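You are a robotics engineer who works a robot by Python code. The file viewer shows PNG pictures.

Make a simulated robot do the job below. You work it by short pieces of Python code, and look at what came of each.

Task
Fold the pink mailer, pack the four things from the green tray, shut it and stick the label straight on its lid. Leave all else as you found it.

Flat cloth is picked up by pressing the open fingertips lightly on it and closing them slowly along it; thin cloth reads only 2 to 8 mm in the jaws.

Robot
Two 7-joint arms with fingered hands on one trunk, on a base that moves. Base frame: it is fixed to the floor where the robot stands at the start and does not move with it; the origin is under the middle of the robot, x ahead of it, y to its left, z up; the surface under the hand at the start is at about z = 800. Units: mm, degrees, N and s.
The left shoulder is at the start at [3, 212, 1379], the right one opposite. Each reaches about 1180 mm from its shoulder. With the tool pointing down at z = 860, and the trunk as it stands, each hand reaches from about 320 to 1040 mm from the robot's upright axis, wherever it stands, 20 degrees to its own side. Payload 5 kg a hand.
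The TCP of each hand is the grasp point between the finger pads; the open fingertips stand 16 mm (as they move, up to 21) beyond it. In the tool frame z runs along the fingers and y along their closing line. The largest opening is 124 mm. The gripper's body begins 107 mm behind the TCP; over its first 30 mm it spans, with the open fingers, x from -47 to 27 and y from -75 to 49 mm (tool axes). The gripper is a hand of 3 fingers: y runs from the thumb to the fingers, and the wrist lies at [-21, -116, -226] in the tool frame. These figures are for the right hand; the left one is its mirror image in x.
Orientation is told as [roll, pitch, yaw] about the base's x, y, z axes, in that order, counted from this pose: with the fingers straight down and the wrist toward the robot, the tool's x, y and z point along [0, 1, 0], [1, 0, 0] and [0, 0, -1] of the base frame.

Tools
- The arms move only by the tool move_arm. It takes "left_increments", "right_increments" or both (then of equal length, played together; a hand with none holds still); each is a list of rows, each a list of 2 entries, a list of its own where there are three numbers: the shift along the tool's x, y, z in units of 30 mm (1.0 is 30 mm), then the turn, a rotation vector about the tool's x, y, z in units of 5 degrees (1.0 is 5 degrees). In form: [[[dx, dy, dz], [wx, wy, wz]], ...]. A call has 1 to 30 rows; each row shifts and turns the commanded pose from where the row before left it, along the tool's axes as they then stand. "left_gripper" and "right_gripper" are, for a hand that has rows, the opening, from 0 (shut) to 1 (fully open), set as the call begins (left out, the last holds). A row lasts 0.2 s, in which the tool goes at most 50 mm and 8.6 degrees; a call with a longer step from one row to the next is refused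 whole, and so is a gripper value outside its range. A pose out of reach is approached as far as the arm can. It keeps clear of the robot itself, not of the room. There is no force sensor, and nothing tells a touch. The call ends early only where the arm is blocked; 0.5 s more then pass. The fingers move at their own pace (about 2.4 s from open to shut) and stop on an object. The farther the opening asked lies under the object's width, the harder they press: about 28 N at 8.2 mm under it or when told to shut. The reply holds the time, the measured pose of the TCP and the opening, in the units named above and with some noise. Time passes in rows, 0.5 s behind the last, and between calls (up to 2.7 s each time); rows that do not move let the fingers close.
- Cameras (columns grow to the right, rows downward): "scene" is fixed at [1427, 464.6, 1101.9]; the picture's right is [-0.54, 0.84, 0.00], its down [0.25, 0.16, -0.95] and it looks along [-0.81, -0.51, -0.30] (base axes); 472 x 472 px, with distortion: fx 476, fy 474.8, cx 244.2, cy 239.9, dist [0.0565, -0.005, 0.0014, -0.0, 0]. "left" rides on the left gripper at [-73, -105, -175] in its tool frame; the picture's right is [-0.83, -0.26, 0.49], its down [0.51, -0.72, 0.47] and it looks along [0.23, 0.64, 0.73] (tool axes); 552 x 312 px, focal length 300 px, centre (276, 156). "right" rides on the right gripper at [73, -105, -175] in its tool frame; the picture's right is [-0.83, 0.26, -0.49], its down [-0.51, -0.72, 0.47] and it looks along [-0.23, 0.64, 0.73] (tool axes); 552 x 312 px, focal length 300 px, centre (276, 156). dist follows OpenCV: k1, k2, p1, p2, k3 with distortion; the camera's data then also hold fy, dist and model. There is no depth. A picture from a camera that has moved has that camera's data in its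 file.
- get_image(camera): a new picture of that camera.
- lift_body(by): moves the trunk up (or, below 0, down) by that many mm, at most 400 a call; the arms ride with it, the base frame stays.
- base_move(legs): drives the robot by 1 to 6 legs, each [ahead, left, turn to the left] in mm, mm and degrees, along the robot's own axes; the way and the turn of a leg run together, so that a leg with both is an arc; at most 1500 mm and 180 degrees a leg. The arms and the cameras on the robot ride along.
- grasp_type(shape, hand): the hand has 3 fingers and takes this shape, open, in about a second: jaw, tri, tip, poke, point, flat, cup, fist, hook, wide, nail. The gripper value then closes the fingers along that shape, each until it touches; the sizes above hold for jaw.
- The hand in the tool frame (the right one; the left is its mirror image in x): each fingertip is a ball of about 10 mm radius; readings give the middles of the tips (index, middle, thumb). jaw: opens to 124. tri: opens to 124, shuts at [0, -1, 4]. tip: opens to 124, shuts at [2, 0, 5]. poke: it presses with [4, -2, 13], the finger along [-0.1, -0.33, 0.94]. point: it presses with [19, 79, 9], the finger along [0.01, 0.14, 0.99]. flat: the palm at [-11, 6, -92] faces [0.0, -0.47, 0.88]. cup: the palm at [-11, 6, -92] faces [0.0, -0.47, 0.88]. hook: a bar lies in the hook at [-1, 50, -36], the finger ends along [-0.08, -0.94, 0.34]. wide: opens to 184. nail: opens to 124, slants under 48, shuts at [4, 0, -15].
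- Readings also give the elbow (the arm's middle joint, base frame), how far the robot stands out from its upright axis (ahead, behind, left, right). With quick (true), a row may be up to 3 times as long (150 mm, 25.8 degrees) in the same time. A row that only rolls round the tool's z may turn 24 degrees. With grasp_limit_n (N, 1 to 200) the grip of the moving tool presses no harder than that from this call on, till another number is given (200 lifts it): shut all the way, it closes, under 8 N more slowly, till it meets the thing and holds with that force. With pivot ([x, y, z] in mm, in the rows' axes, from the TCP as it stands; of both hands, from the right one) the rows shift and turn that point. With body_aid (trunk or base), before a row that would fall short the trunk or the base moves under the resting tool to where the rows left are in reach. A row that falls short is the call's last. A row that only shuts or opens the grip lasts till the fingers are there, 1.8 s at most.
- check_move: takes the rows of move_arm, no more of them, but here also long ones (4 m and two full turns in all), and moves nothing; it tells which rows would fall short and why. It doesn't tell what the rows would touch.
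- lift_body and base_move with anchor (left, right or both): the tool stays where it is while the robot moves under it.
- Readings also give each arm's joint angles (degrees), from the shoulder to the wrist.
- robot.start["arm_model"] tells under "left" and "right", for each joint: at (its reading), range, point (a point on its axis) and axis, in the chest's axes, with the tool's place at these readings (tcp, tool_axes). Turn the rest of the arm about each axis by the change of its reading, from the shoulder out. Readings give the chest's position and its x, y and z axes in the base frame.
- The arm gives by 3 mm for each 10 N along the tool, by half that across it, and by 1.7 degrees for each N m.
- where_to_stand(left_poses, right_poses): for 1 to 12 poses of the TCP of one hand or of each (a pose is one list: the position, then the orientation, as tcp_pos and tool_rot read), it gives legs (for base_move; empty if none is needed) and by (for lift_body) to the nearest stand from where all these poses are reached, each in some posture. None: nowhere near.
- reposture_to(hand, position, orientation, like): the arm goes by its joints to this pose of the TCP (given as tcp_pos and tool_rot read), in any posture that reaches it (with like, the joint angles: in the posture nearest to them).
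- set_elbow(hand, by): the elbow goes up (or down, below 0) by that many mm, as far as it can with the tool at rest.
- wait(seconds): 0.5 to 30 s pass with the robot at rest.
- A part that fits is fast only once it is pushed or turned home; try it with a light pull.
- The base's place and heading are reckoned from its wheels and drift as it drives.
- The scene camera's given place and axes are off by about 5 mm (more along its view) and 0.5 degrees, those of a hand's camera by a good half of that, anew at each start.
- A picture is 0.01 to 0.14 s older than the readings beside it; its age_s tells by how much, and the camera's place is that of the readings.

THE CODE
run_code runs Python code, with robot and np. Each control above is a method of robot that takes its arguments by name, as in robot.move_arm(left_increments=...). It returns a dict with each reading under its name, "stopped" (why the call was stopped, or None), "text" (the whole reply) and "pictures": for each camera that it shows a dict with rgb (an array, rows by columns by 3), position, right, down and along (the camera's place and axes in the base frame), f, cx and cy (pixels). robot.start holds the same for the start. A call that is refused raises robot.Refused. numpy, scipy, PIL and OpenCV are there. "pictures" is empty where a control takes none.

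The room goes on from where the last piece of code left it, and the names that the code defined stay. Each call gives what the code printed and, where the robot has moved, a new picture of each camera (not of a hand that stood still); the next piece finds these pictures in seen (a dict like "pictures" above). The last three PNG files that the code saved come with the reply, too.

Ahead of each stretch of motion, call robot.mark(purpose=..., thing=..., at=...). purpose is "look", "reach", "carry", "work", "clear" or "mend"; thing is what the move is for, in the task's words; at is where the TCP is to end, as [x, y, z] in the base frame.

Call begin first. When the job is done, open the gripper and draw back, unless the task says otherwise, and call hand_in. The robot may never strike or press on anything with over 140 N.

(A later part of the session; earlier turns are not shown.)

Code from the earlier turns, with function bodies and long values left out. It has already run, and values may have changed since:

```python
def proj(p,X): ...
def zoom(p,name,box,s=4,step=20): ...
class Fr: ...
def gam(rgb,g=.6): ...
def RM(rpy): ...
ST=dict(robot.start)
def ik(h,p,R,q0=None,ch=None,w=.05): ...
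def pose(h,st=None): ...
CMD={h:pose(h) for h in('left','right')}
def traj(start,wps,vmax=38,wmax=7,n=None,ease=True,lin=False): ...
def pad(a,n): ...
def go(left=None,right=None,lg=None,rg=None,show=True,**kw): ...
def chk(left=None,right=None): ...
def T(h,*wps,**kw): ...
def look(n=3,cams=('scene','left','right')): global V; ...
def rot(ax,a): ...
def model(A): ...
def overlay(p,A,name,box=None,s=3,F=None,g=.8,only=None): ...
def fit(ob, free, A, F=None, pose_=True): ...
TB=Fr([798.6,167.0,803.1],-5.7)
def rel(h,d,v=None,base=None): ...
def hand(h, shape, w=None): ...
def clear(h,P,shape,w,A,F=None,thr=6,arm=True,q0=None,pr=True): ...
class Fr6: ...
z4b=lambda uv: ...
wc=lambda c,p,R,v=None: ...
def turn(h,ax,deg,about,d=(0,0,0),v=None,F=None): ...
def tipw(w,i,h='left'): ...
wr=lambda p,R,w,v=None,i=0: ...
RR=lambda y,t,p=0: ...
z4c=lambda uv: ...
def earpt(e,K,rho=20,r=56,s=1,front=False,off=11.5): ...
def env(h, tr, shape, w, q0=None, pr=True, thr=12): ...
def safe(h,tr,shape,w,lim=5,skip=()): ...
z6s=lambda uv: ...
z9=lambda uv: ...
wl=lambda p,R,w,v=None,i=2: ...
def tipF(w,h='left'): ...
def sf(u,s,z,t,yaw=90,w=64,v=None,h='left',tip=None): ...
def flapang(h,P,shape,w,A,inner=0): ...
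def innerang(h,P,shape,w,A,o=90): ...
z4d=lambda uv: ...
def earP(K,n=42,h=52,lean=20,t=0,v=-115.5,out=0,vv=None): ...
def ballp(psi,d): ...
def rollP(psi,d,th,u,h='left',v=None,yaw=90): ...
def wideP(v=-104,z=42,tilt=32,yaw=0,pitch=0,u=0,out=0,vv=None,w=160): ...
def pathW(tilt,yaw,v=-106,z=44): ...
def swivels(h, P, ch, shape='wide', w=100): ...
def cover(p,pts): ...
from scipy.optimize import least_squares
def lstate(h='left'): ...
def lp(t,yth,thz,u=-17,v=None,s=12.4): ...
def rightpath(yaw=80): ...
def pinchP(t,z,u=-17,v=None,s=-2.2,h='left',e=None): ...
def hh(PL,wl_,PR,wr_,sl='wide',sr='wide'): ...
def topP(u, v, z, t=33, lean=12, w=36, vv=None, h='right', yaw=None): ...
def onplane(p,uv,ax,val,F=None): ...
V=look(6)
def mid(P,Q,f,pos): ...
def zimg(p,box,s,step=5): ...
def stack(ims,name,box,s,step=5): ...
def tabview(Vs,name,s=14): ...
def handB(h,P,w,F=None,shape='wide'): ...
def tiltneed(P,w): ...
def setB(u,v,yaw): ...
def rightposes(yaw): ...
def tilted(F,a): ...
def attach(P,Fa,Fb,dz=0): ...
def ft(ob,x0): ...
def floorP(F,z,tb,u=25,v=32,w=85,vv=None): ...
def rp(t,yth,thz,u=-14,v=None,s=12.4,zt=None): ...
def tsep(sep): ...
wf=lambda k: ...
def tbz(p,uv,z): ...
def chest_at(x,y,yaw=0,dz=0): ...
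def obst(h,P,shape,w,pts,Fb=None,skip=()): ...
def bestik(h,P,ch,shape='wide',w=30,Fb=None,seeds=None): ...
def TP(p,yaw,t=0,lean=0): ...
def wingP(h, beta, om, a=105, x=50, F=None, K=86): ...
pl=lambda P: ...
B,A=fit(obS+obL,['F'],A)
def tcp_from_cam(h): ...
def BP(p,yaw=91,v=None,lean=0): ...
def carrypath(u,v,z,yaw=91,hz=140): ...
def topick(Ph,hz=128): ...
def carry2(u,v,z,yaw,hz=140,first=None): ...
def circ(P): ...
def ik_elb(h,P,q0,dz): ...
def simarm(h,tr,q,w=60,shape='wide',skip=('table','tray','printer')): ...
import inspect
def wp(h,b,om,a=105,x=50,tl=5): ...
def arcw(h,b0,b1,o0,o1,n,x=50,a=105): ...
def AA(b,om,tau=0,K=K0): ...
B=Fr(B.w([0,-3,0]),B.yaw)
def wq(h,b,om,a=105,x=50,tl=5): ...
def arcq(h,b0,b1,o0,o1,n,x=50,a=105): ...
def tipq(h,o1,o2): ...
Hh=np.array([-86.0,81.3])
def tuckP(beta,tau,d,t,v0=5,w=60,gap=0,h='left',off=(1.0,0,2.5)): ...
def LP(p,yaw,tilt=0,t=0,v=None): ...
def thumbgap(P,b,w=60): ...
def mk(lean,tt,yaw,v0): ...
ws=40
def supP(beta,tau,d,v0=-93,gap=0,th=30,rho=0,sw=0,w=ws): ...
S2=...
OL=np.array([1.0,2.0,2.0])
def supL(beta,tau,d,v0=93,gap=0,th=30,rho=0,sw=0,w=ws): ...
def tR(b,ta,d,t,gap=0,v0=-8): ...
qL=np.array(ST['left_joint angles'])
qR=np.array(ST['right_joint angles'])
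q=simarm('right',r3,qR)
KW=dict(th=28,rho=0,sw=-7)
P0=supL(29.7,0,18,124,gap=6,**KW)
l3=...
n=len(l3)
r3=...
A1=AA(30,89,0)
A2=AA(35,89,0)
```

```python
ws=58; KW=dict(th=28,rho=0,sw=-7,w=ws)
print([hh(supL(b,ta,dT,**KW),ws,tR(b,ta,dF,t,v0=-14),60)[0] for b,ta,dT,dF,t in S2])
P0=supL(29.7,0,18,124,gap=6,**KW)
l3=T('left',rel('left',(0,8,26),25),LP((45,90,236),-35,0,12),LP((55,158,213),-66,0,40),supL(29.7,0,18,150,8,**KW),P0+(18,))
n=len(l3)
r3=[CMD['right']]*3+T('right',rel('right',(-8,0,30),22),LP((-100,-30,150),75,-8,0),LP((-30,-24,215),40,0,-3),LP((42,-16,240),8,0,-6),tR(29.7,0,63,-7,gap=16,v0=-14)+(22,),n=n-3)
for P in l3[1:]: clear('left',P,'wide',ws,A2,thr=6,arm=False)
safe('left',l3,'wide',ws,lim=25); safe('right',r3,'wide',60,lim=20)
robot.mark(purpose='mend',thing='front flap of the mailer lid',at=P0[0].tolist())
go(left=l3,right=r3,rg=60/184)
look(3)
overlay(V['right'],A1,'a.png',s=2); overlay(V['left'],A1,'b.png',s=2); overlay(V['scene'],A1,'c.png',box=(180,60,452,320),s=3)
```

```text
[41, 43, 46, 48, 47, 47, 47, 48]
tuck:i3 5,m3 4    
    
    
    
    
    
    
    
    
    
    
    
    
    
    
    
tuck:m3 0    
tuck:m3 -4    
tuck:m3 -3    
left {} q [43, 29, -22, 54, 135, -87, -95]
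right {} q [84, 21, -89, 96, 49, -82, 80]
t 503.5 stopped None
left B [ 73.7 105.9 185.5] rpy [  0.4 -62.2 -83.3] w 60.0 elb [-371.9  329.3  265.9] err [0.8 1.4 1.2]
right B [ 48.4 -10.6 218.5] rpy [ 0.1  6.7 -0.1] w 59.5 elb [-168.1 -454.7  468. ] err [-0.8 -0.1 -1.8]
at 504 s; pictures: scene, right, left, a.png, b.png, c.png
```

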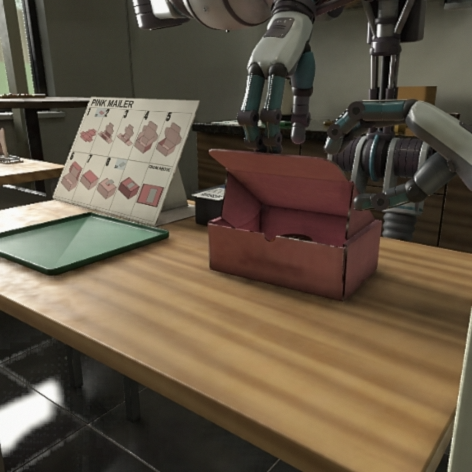

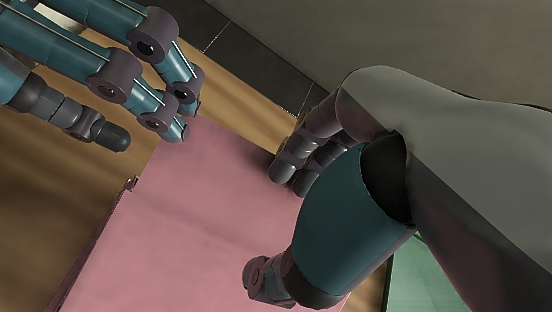

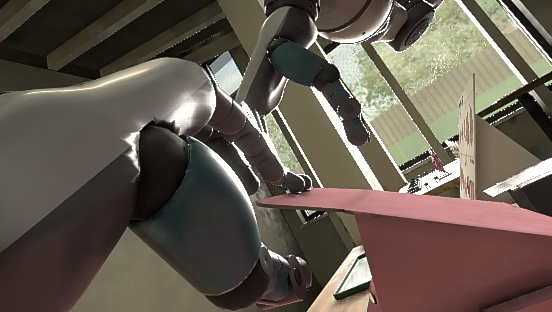

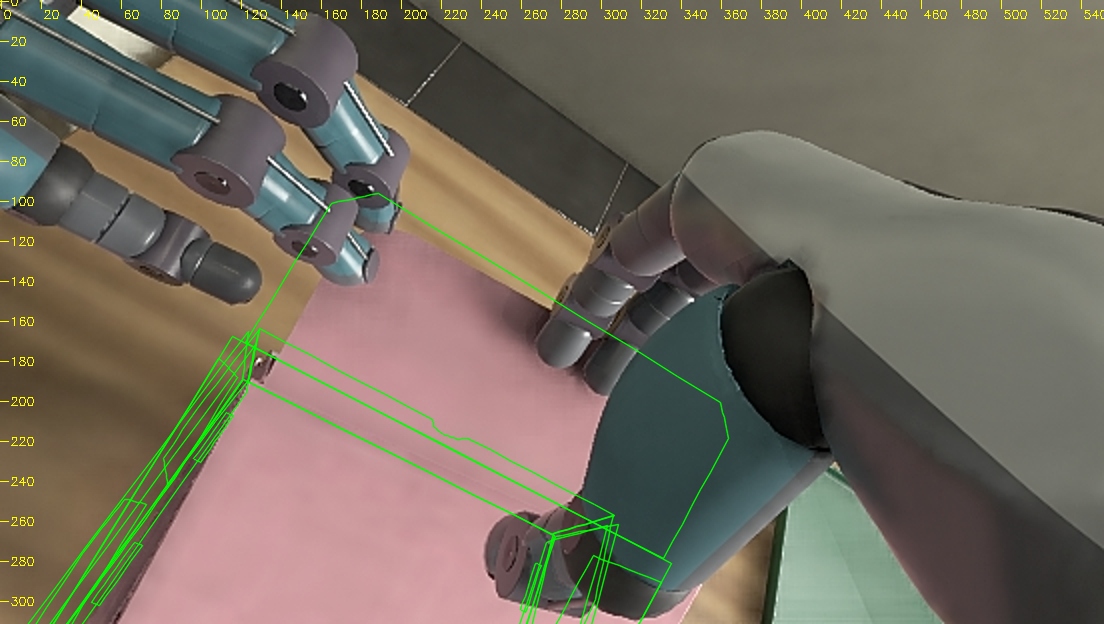

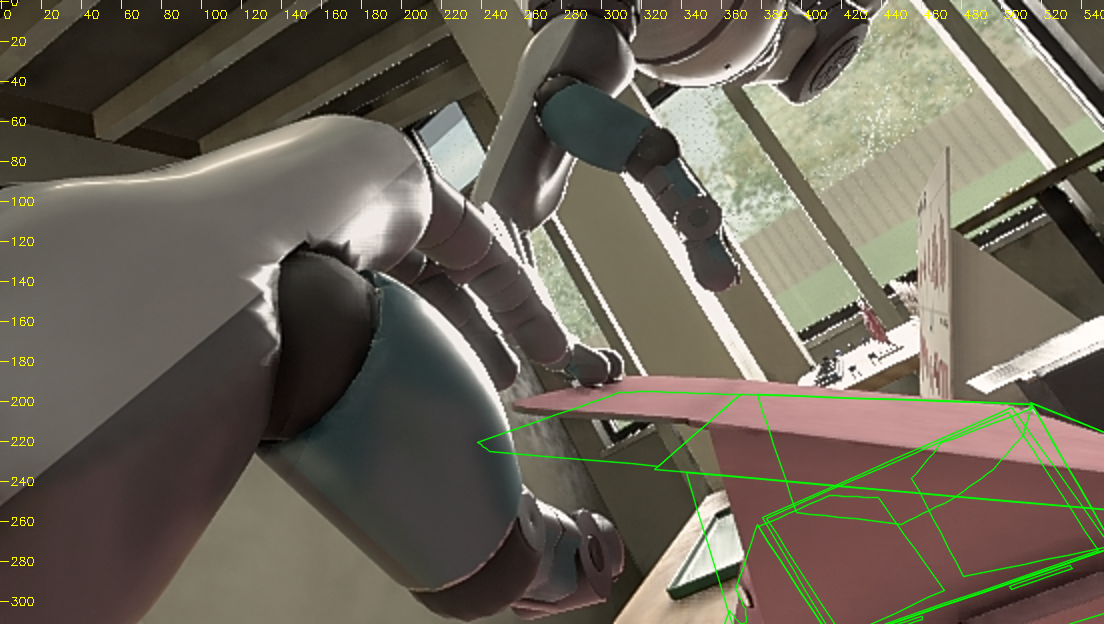

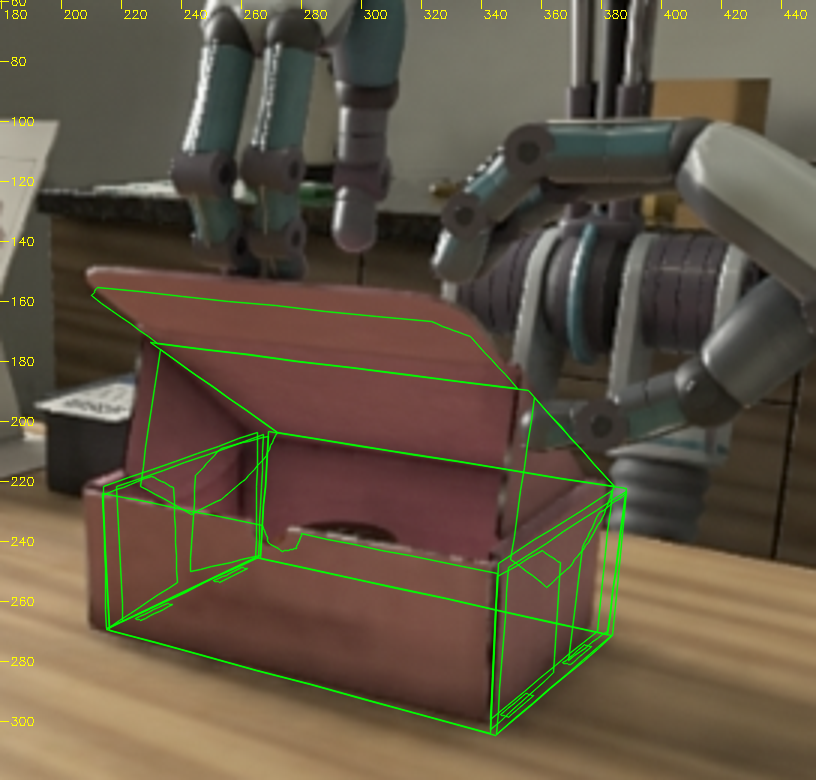

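```python
p=dict(V['scene']); p['rgb']=gam(p['rgb'],0.7); zoom(p,'a.png',(195,140,395,310),s=5,step=10)
zoom(V['right'],'b.png',(40,100,240,312),s=4,step=10); zoom(V['left'],'c.png',(240,160,552,312),s=3,step=10)
```

```text
at 504 s; pictures: a.png, b.png, c.png
```

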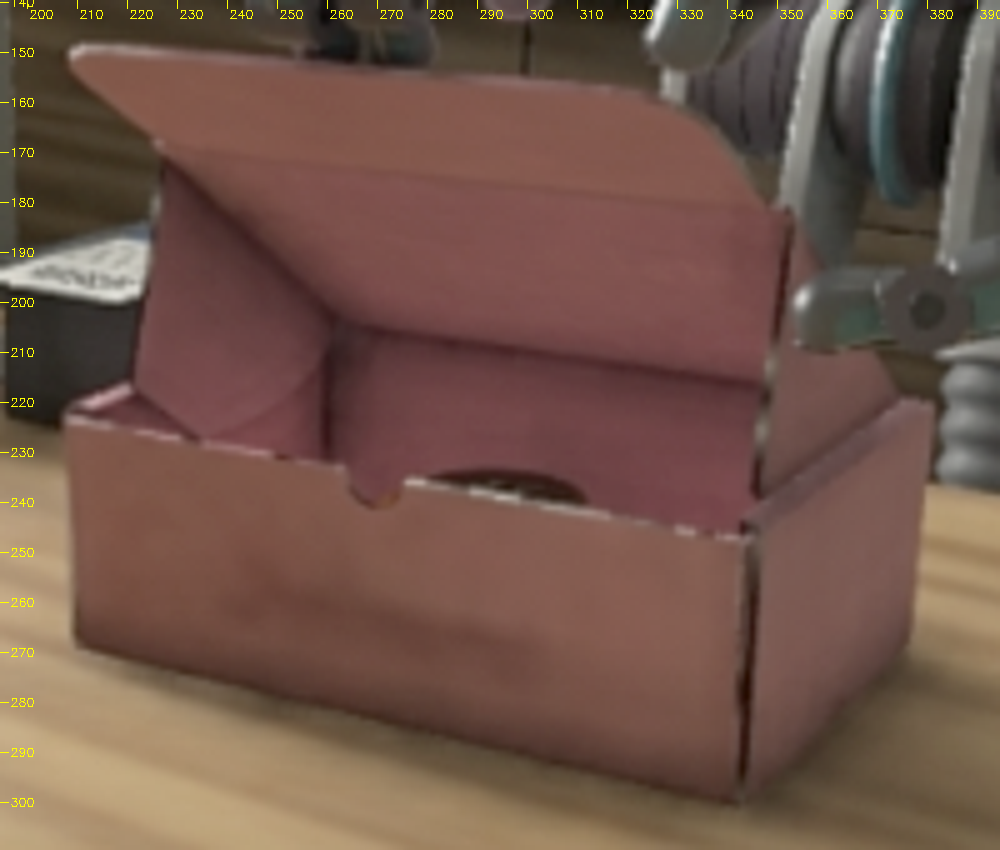

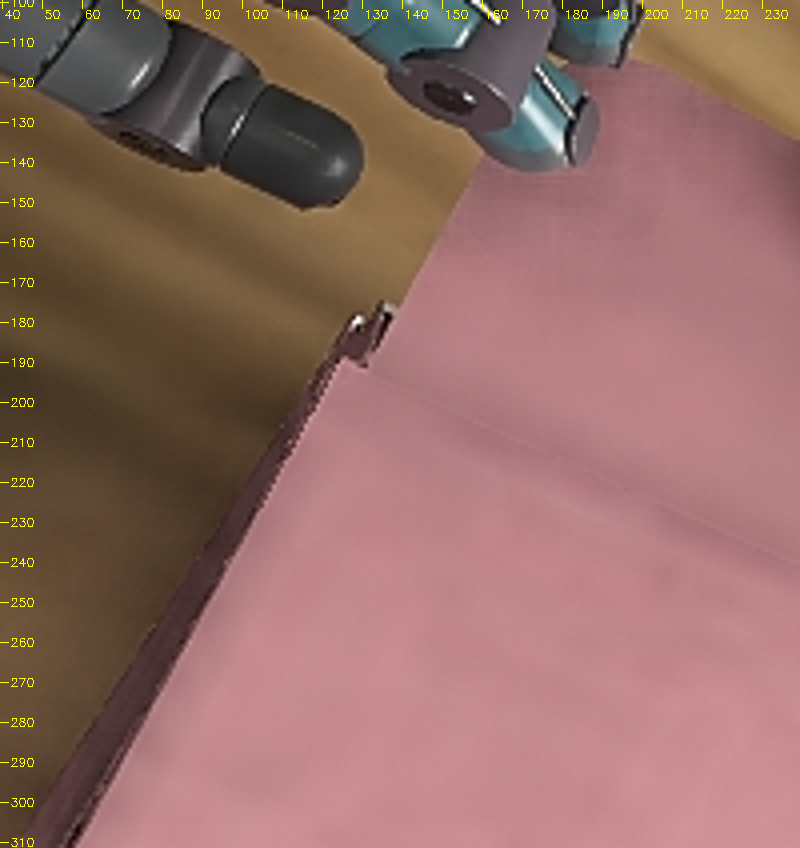

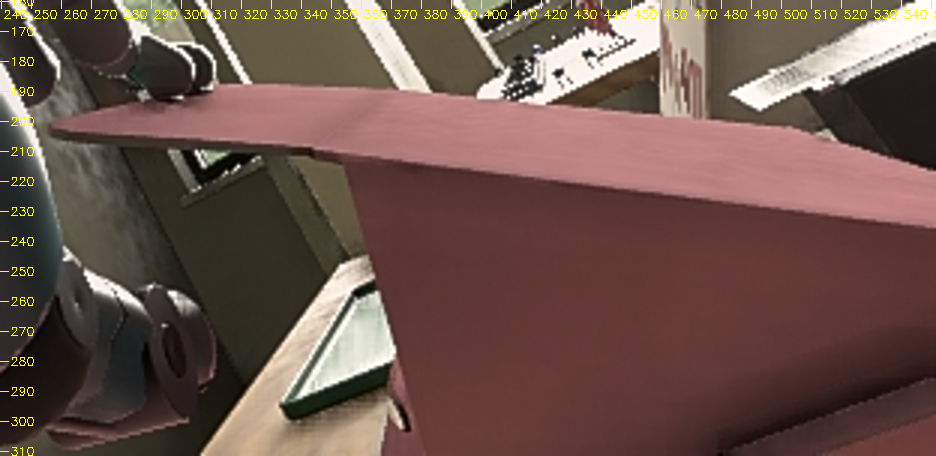

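```python
S_=V['scene']
ob=[(S_,'base',(78,-117),(209.7,268.5)),(S_,'base',(78,117),(343.5,300)),(S_,'base',(-78,118),(376.5,267.5)),(S_,'F',(159.5,-114.5),(207.8,222.5)),(S_,'F',(159.5,114.5),(343.5,247.2)),
(S_,'lid',(-314,107),(350,181)),(S_,'lid',(-314,-107),(225.3,168)),(V['right'],'lid',(-314,107),(125,189.5)),(V['left'],'lid',(-314,107),(344,210.5)),(V['right'],'oL',(77.5,201),(128,177))]
Bn,An=fit(ob,['lid','K'],{**AA(33,89,0)})
print('shift',B.l(Bn.c),Bn.yaw-B.yaw,'beta',180-An['K']-An['lid'])
# same fit on the scene alone
Bs,As=fit(ob[:7],['lid'],{**AA(33,89,0)}); print(B.l(Bs.c),Bs.yaw-B.yaw,180-As['K']-As['lid'])
overlay(V['right'],An,'a.png',s=2,F=Bn); overlay(V['left'],An,'b.png',s=2,F=Bn); overlay(V['scene'],An,'c.png',box=(195,140,395,310),s=5,F=Bn)
```

```text
fit [746.4 133.  803.1] 0.47 {'lid': 61.7, 'K': 85.0} res [-0.3 -0.2 -2.9  0.  -1.3 -0.3  0.2  0.6 -2.2  0.1  0.6  0.4 -0.3  0.1 -2.6 -1.6 -0.   0.1 -0.3  1.8]
shift [ -4.2 -14.8   0. ] 3.0463470850511043 beta 33.27942925963453
fit [746.4 133.9 803.1] 1.04 {'lid': 62.2} res [ 0.2  0.2 -1.5  0.  -1.  -0.5  0.7  0.9 -0.7  0.1  2.   0.4  0.2  0.3]
[ -4.3 -13.8   0. ] 3.6194204128579766 33.286084248834655
at 504 s; pictures: a.png, b.png, c.png
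```

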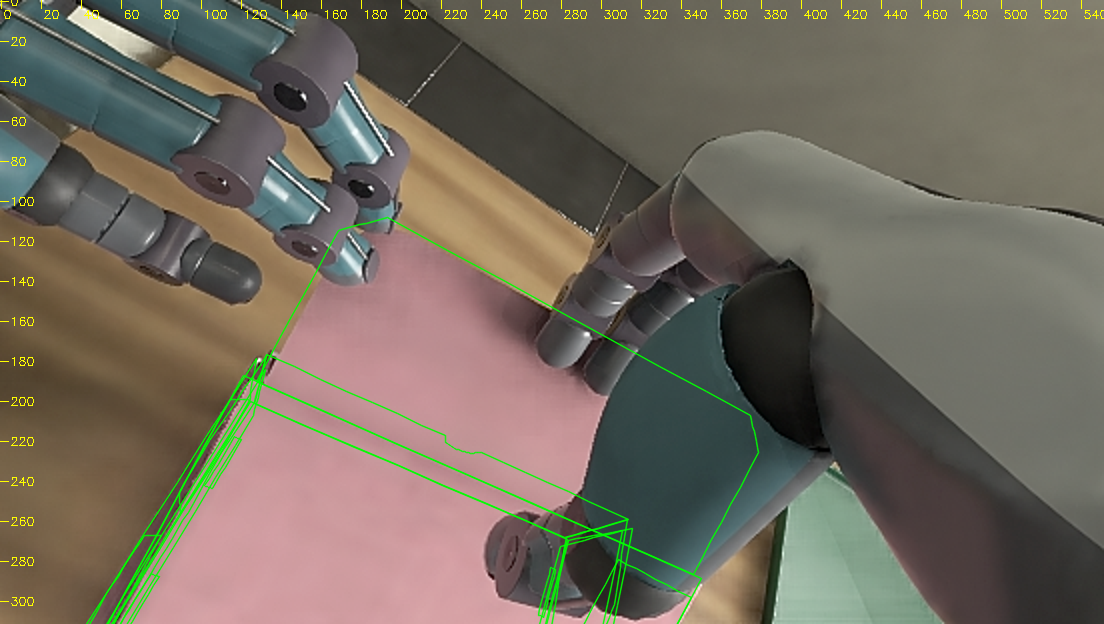

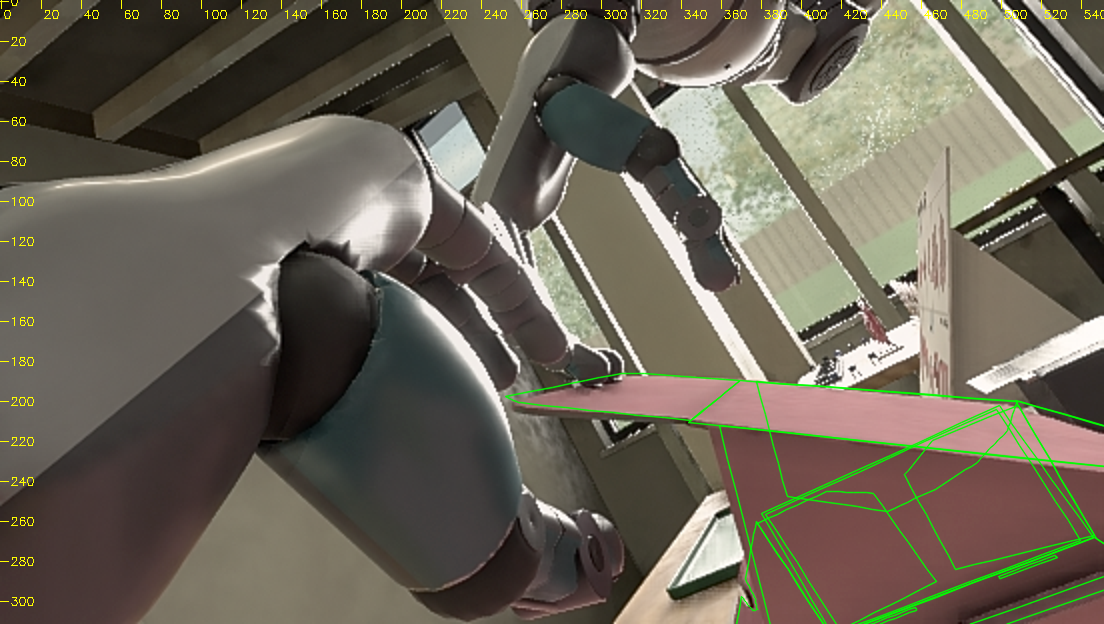

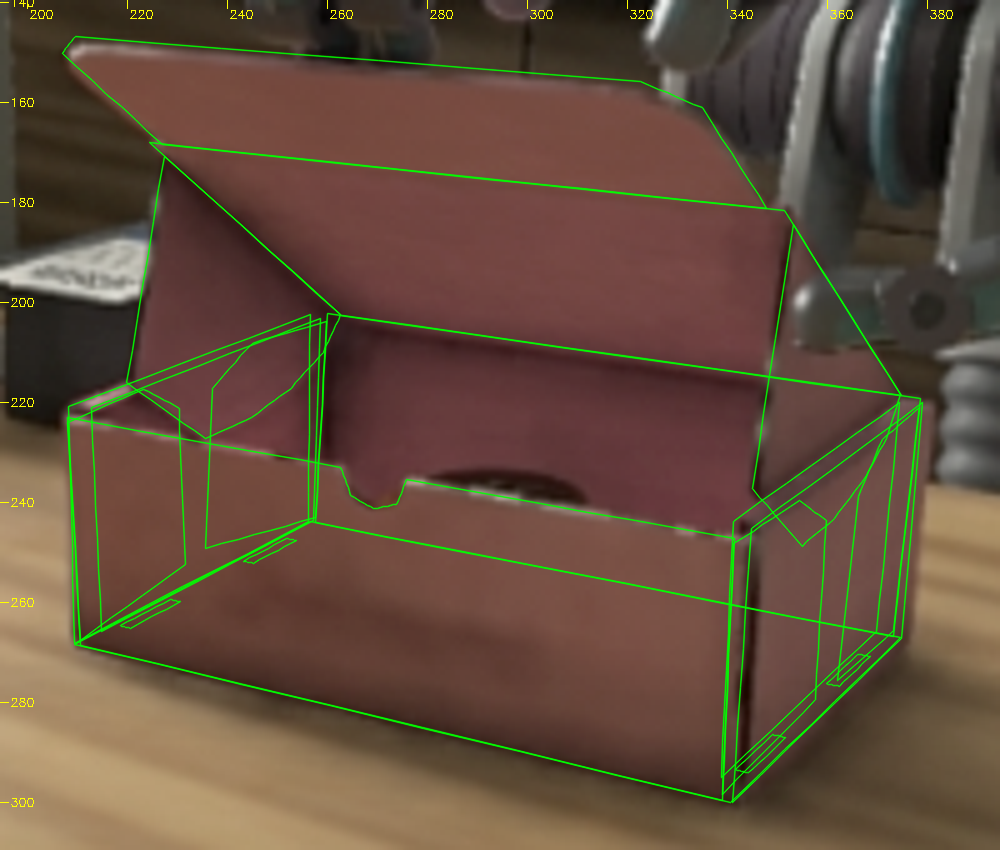

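```python
B=Bn; K0=85.0; Hh=np.array([-85.3,81.3])
def AA(b,om,tau=0,K=None): K=K or K0; return {**A,'K':K,'lid':180-b-K,'wL':om,'wR':om,'tuck':tau}
def tuckco(X,b,ta):
    bb=np.radians(b); e=np.radians(b-ta); Y=np.array([X[0],X[2]])-Hh-153*np.array([np.cos(bb),np.sin(bb)])
    return np.array([Y@[np.cos(e),np.sin(e)],Y@[-np.sin(e),np.cos(e)],X[1]])
def tipsB(h):
    p,R=pose(h); return [B.l(p+R@np.array(t)) for t in ST[h+'_fingertips']]
for h in('left','right'): print(h,[tuckco(X,33.3,1) for X in tipsB(h)])
KW=dict(th=27,rho=-4,sw=-8,w=ws)
S2=[(33.3,1,17,63,-7),(34.5,8,17,63,-8),(36,18,18,62,-10),(37,28,20,61,-12),(37.5,38,23,60,-14),(38,48,27,59,-16),(38,57,31,58,-18),(37.5,66,34,57,-19)]
q=np.array(ST['left_joint angles'])
for b,ta,dT,dF,t in S2:
    P=supL(b,ta,dT,**KW); print(b,ta,hh(P,ws,tR(b,ta,dF,t,v0=0),60)[0],round(thumbgap(tuckP(b,ta,dF,t),b)),end=' '); q=clear('left',P,'wide',ws,AA(b,89,ta),thr=12,q0=q)
safe('left',[supL(b,ta,dT,**KW) for b,ta,dT,dF,t in S2],'wide',ws,lim=25)
```

```text
left [array([57.5, 25.4, 93.3]), array([77.9, 13.6, 94.3]), array([ 25.2, -36.4, 132.7])]
right [array([65.3,  9.9,  8.5]), array([ 64.8,  10.8, -16.3]), array([ 3. , 62.6,  4.5])]
33.3 1 30 51 lid:t2 4,t3 5 | tuck:t2 -1,t3 -3    q [37, 32, -26, 68, 141, -75, -99] e 0.0 elbTB [-477, 287, 237]
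34.5 8 33 46 lid:t2 3,t3 5 | tuck:t2 -1,t3 -2    q [37, 32, -25, 68, 141, -75, -99] e 0.0 elbTB [-479, 288, 237]
36 18 37 38 lid:t2 3,t3 5 | tuck:t2 -1,t3 -2 | wL:t2 12    q [37, 32, -25, 69, 141, -75, -98] e 0.0 elbTB [-481, 289, 236]
37 28 36 31 lid:t2 4,t3 6 | tuck:t2 -1,t3 -2 | wL:t2 11    q [36, 32, -25, 69, 141, -75, -99] e 0.0 elbTB [-482, 289, 236]
37.5 38 34 24 lid:t2 6,t3 7 | tuck:t2 -0,t3 -1 | wL:t2 11    q [36, 32, -25, 69, 141, -75, -99] e 0.0 elbTB [-481, 288, 236]
38 48 34 17 lid:t2 9,t3 10 | tuck:t2 0,t3 -1 | wL:t2 11,t3 12    q [37, 32, -25, 68, 141, -75, -99] e 0.0 elbTB [-481, 287, 235]
38 57 35 13 tuck:t2 1,t3 -0 | wL:t2 10,t3 11    q [37, 32, -26, 67, 141, -75, -100] e 0.0 elbTB [-479, 285, 234]
37.5 66 35 8 tuck:t2 1,t3 0 | wL:t2 7,t3 8    q [37, 32, -26, 67, 140, -76, -100] e 0.0 elbTB [-479, 283, 233]
left {} q [37, 32, -26, 67, 140, -76, -100]
at 504 s; pictures: none, as the robot has not moved
```

```python
l=T('left',supL(33.3,1,19,112,10,**KW)+(14,),supL(33.3,1,17,95,4,**KW)+(12,),supL(33.3,1,17,93,0.5,**KW)+(8,))
r=[CMD['right']]*len(l)
l+=[supL(b,ta,dT,**KW) for b,ta,dT,dF,t in S2[1:5]]; r+=[tR(b,ta,dF+1,t,v0=-4) for b,ta,dT,dF,t in S2[1:5]]
print([np.round(B.l(P[0])).tolist() for P in r[-5:]])
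robot.mark(purpose='work',thing='front flap of the mailer lid',at=r[-1][0].tolist())
go(left=l,right=r)
for h in('left','right'): print(h,[tuckco(X,37.5,38) for X in tipsB(h)])
look(2); A1=AA(37.5,89,38)
overlay(V['right'],A1,'a.png',s=2); overlay(V['left'],A1,'b.png',s=2); overlay(V['scene'],A1,'c.png',box=(180,60,452,320),s=3)
```

```text
[[54.0, 1.0, 220.0], [54.0, -1.0, 216.0], [56.0, -0.0, 212.0], [58.0, -1.0, 206.0], [59.0, -1.0, 198.0]]
t 505.8 stopped None
left B [ 60.5  74.4 195.7] rpy [ 10.  -63.6 -90.9] w 63.6 elb [-393.9  371.   239.2] err [ 2.7  0.3 -0.7]
right B [ 62.3   0.2 199.1] rpy [ 0.1 13.   0. ] w 59.5 elb [-187.8 -422.5  465.7] err [2.9 0.7 1. ]
left [array([16.5, 53.3, 51.6]), array([39.8, 56.3, 54.3]), array([ 24.7, -21.5,  90.9])]
right [array([64.1, 11. ,  9.5]), array([ 64.6,  11.5, -15.3]), array([-14.9,  30.4,   1. ])]
at 506 s; pictures: scene, right, left, a.png, b.png, c.png
```

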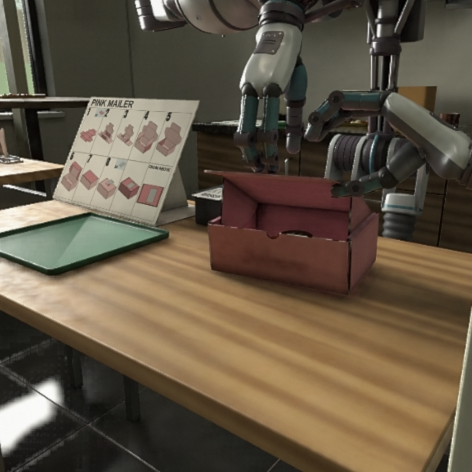

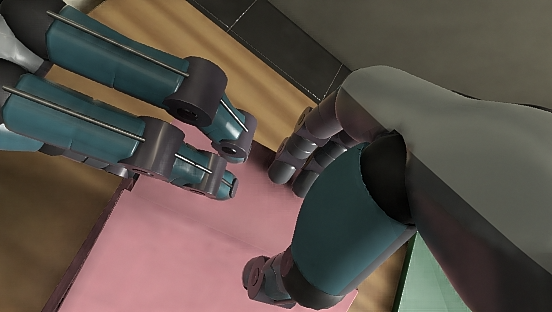

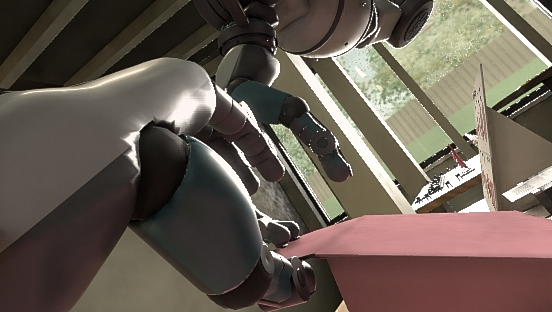

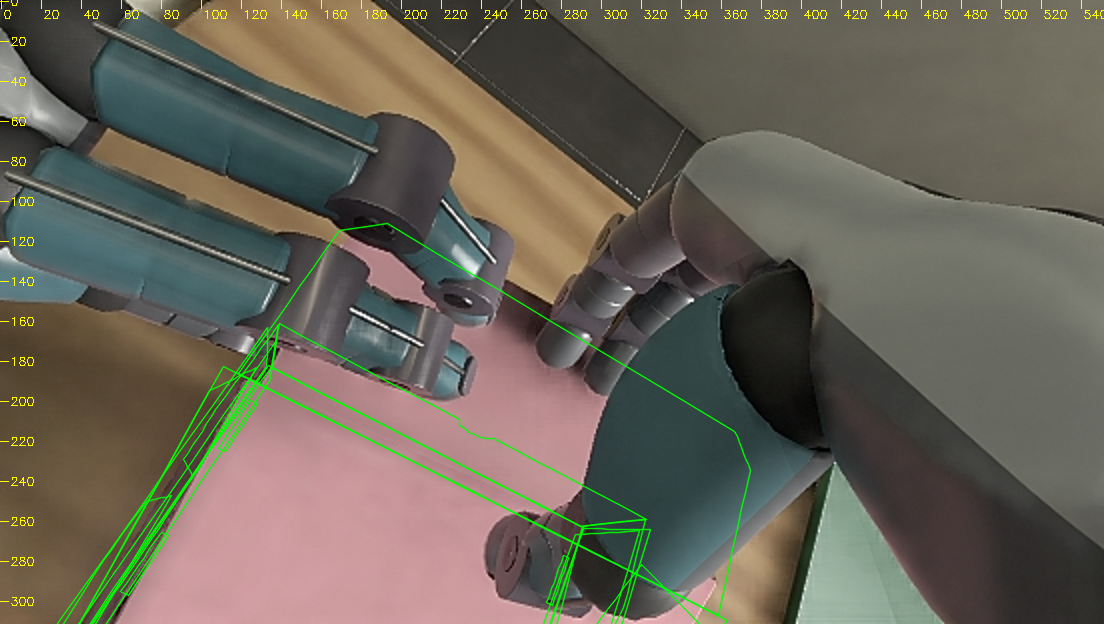

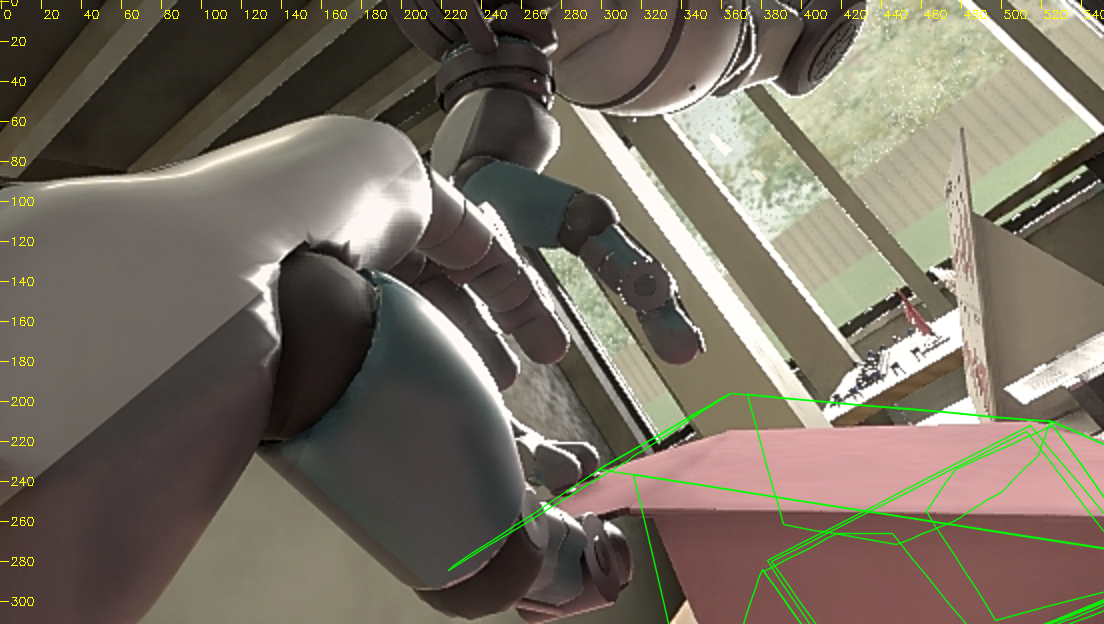

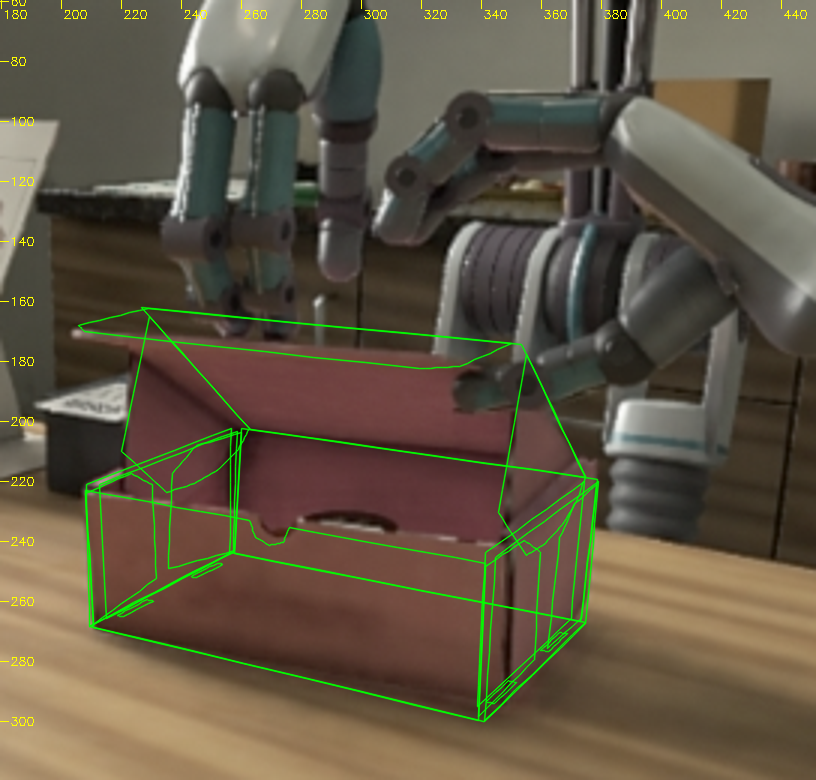

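```python
for h in('left','right'): print(h,tipsB(h))
p=dict(V['scene']); p['rgb']=gam(p['rgb'],0.7); zoom(p,'a.png',(195,140,395,310),s=5,step=10)
zoom(V['left'],'c.png',(240,180,552,312),s=3,step=10)
print([ (w,tipw(w,1,'right'),tipw(w,2,'right')) for w in(140,160,175,184)])
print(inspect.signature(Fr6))
nm,c,r=hand('right','wide',175)
for a,b,d in zip(nm,c,r):
    if a[0] in 'it': print(a,b,round(d,1))
```

```text
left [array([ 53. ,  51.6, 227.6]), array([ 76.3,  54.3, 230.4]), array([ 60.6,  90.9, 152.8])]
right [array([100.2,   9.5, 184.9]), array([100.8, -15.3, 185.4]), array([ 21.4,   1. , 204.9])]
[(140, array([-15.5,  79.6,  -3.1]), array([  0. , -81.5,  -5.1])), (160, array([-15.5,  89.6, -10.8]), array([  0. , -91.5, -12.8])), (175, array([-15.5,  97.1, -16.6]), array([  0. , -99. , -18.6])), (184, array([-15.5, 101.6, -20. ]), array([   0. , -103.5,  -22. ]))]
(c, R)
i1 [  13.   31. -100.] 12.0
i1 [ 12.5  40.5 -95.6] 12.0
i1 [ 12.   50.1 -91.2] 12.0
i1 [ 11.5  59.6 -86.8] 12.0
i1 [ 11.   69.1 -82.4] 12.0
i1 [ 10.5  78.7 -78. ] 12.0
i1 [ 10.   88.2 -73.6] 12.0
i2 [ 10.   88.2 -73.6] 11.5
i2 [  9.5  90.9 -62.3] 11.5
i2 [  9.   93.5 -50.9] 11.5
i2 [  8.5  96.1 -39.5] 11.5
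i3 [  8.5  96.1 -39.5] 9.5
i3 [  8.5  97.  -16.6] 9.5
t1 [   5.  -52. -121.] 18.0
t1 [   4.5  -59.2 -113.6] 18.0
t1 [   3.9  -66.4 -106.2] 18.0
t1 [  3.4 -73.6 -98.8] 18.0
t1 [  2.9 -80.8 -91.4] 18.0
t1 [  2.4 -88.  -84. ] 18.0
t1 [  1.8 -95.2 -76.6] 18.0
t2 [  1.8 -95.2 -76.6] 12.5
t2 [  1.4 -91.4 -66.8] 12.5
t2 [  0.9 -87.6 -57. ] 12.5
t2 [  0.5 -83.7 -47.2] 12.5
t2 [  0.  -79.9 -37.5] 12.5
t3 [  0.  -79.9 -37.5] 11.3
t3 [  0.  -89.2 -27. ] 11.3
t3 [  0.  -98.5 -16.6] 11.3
at 506 s; pictures: a.png, c.png
```

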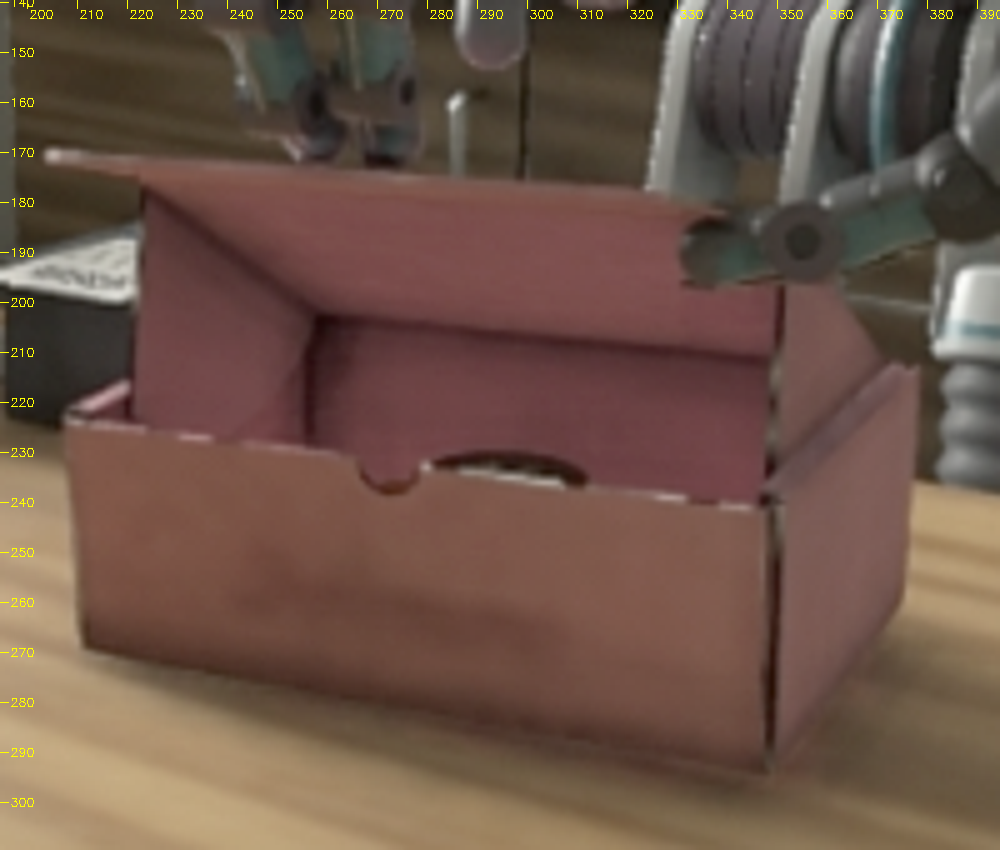

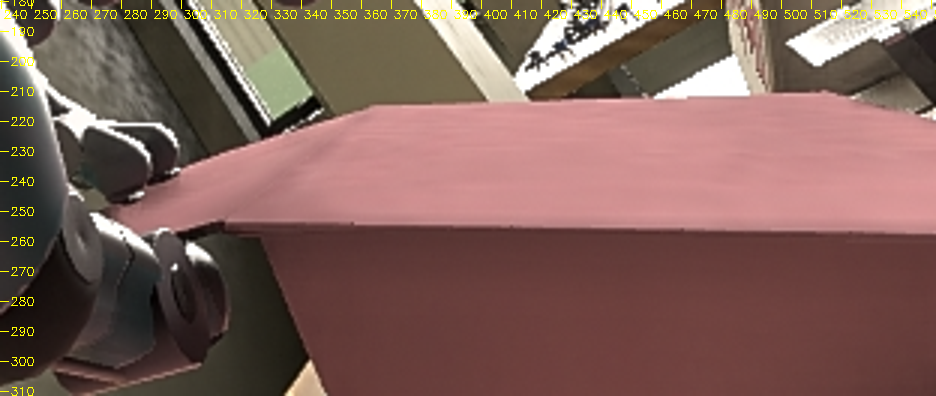

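```python
S_=V['scene']
ob=[(S_,'base',(78,-117),(211,269)),(S_,'base',(78,118),(348,294)),(S_,'base',(-78,119),(375,260)),(S_,'F',(159.5,-114.5),(207.8,222.5)),(S_,'F',(159.5,114.5),(347,241.5)),(S_,'oL',(-77.5,201),(377,213)),
(S_,'lid',(-314,-107),(221,175)),(V['left'],'lid',(-314,107),(314.5,254)),(V['left'],'lid',(-314,-107),(362,215)),(V['left'],'lid',(-161,-107),(515,211)),(S_,'tuck',(-382,-96),(203.5,170.7))]
def un(x):
    Fy=Fr(B.c+[x[0],x[1],0],B.yaw+x[2]); Q=rot((1,0,0),x[3]); piv=np.array([0,-118,-2.])
    return Fy,(lambda X:Fy.w(piv+Q@(X-piv))),AA(x[4],89,x[5])
def f(x):
    Fy,Wd,A2=un(x); fn=model(A2)[1]; fn['base']=lambda X:np.asarray(X,float)
    return np.concatenate([proj(p,Wd(fn[k](np.array([X[0],X[1],0.]))))-np.array(uv) for p,k,X,uv in ob])
s=least_squares(f,[0,0,3,2,30,15]); print(s.x,s.fun)
Bn=un(s.x)[0]; print(B.l(Bn.c),Bn.yaw)
for h in('left','right'): print(h,[Bn.l(B.w(X)) for X in tipsB(h)])
```

```text
[-3.9 -1.4  4.8  1.4 29.2 15.1] [-0.9  1.   0.1 -0.3 -1.3  0.7  0.1  1.7  0.2 -0.4 -1.4  1.  -0.2 -0.4 -0.4 -0.6 -0.3  1.8  2.3  0.7  1.   0.1]
[-3.9 -1.3  0. ] 5.24287627585691
left [array([ 61.1,  48. , 227.6]), array([ 84.6,  48.7, 230.4]), array([ 71.9,  86.6, 152.8])]
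right [array([104.7,   2.2, 184.9]), array([103.2, -22.6, 185.4]), array([ 25.4,   0.2, 204.9])]
at 506 s; pictures: none, as the robot has not moved
```

```python
B=Bn
def fork(beta,tau,dT,dF,gT=0,gF=0,v0=90,th=24,sw=-8,ret=False):
    b=np.radians(beta); e=np.radians(beta-tau); Cc=Hh+153*np.array([np.cos(b),np.sin(b)]); t=np.array([np.cos(e),np.sin(e)]); n=np.array([-np.sin(e),np.cos(e)])
    XT=Cc+dT*t-(12.7+gT)*n; XF=Cc+dF*t+(10.9+gF)*n
    Rr=lambda rho: rot((0,1,0),rho)@RM([0,-(90-th),-90-sw])
    s=least_squares(lambda x:(Rr(x[0])@(tipw(x[1],1,'left')-tipw(x[1],2,'left')))[[0,2]]-(XF-XT),[tau-beta+20,15]); rho,w=s.x
    R=B.R@Rr(rho); P=(B.w(np.array([XT[0],v0,XT[1]])-OL*[1,1,.5])-R@tipw(w,2,'left'),R)
    return (P,rho,w) if ret else P
S3=[(29.5,15,27,55,6,5),(29.5,15,27,55,0,0),(31,26,28,56,0,0),(32.5,38,30,58,0,0),(34,50,33,60,0,0),(35,60,36,62,0,0),(35.5,70,39,64,0,0),(35.5,78,42,65,0,0)]
q=np.array(ST['left_joint angles'])
for s in S3:
    P,rho,w=fork(*s,ret=True); print(s,round(rho),round(w,1),np.round(B.l(P[0])),hh(P,w,CMD['right'],60)[0],end=' '); q=clear('left',P,'wide',max(w,0),AA(s[0],89,s[1]),thr=8,q0=q)
safe('left',[fork(*s) for s in S3],'wide',15,lim=20)
```

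```text
(29.5, 15, 27, 55, 6, 5) 0 24.3 [ 79.  80. 167.] 50 tuck:m3 3,t2 4,t3 5    q [35, 31, -24, 65, 143, -73, -100] e 0.0 elbTB [-489, 278, 223]
(29.5, 15, 27, 55, 0, 0) 7 14.9 [ 79.  82. 168.] 54 tuck:i3 6,m3 -2,t2 -0,t3 -0    q [35, 32, -25, 66, 144, -71, -94] e 0.0 elbTB [-491, 284, 227]
(31, 26, 28, 56, 0, 0) 16 14.9 [ 80.  82. 166.] 55 tuck:i3 6,m3 -3,t2 0,t3 -0    q [35, 33, -27, 66, 144, -68, -85] e 0.0 elbTB [-491, 291, 231]
(32.5, 38, 30, 58, 0, 0) 27 14.9 [ 80.  82. 163.] 54 tuck:i3 6,m3 -3,t2 0,t3 -0    q [36, 34, -30, 66, 145, -65, -75] e 0.0 elbTB [-491, 299, 238]
(34, 50, 33, 60, 0, 0) 35 14.0 [ 80.  82. 158.] 55 tuck:i3 5,m3 -3,t2 0,t3 0    q [36, 35, -32, 66, 145, -63, -67] e 0.0 elbTB [-491, 305, 243]
(35, 60, 36, 62, 0, 0) 43 13.1 [ 79.  82. 153.] 56 tuck:i3 5,m3 -3,t2 1,t3 0    q [37, 36, -34, 66, 146, -61, -60] e 0.0 elbTB [-491, 310, 248]
(35.5, 70, 39, 64, 0, 0) 51 12.2 [ 77.  83. 147.] 57 tuck:i3 4,m3 -3,t2 1,t3 0    q [37, 37, -37, 66, 146, -60, -53] e 0.0 elbTB [-491, 315, 252]
(35.5, 78, 42, 65, 0, 0) 55 10.4 [ 74.  83. 140.] 59 tuck:i3 3,m3 -3,t2 1,t3 0 | wL:t2 6,t3 8    q [37, 37, -38, 66, 146, -59, -50] e 0.0 elbTB [-491, 318, 254]
left {} q [37, 37, -38, 66, 146, -59, -50]
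at 506 s; pictures: none, as the robot has not moved
```

```python
P=fork(*S3[0]); print(B.l(CMD['left'][0]),B.l(P[0]))
robot.mark(purpose='mend',thing='front flap of the mailer lid',at=P[0].tolist())
l=traj(CMD['left'],[P],n=3,ease=False)+[P]
go(left=l,lg=24/184,grasp_limit_n=200)
for h in('left','right'): print(h,[tuckco(X,29.5,15) for X in tipsB(h)])
look(2); A1=AA(29.5,89,15)
overlay(V['right'],A1,'a.png',s=2); overlay(V['left'],A1,'b.png',s=2); overlay(V['scene'],A1,'c.png',box=(180,100,420,320),s=4)
```

```text
[ 67.8  70.1 196.4] [ 78.9  80.1 166.6]
t 507.3 stopped None
left B [ 80.9  80.4 168. ] rpy [ -0.2 -65.8 -81.7] w 34.5 elb [-368.9  391.9  223.4] err [1.9 0.3 1.4]
right B [ 64.6  -4.4 197.6] rpy [-0.  13.4 -4.6] w 60.4 elb [-218.8 -403.1  462.9] err [ 1.5 -0.  -0.5]
left [array([33.2, 22.1, 65.5]), array([57.2, 16.1, 69.3]), array([ 25.2, -27. ,  90.3])]
right [array([60. , 12. ,  0.3]), array([ 58.8,  12.7, -23. ]), array([-11.3,  51.5,  -0.3])]
at 507 s; pictures: scene, right, left, a.png, b.png, c.png
```

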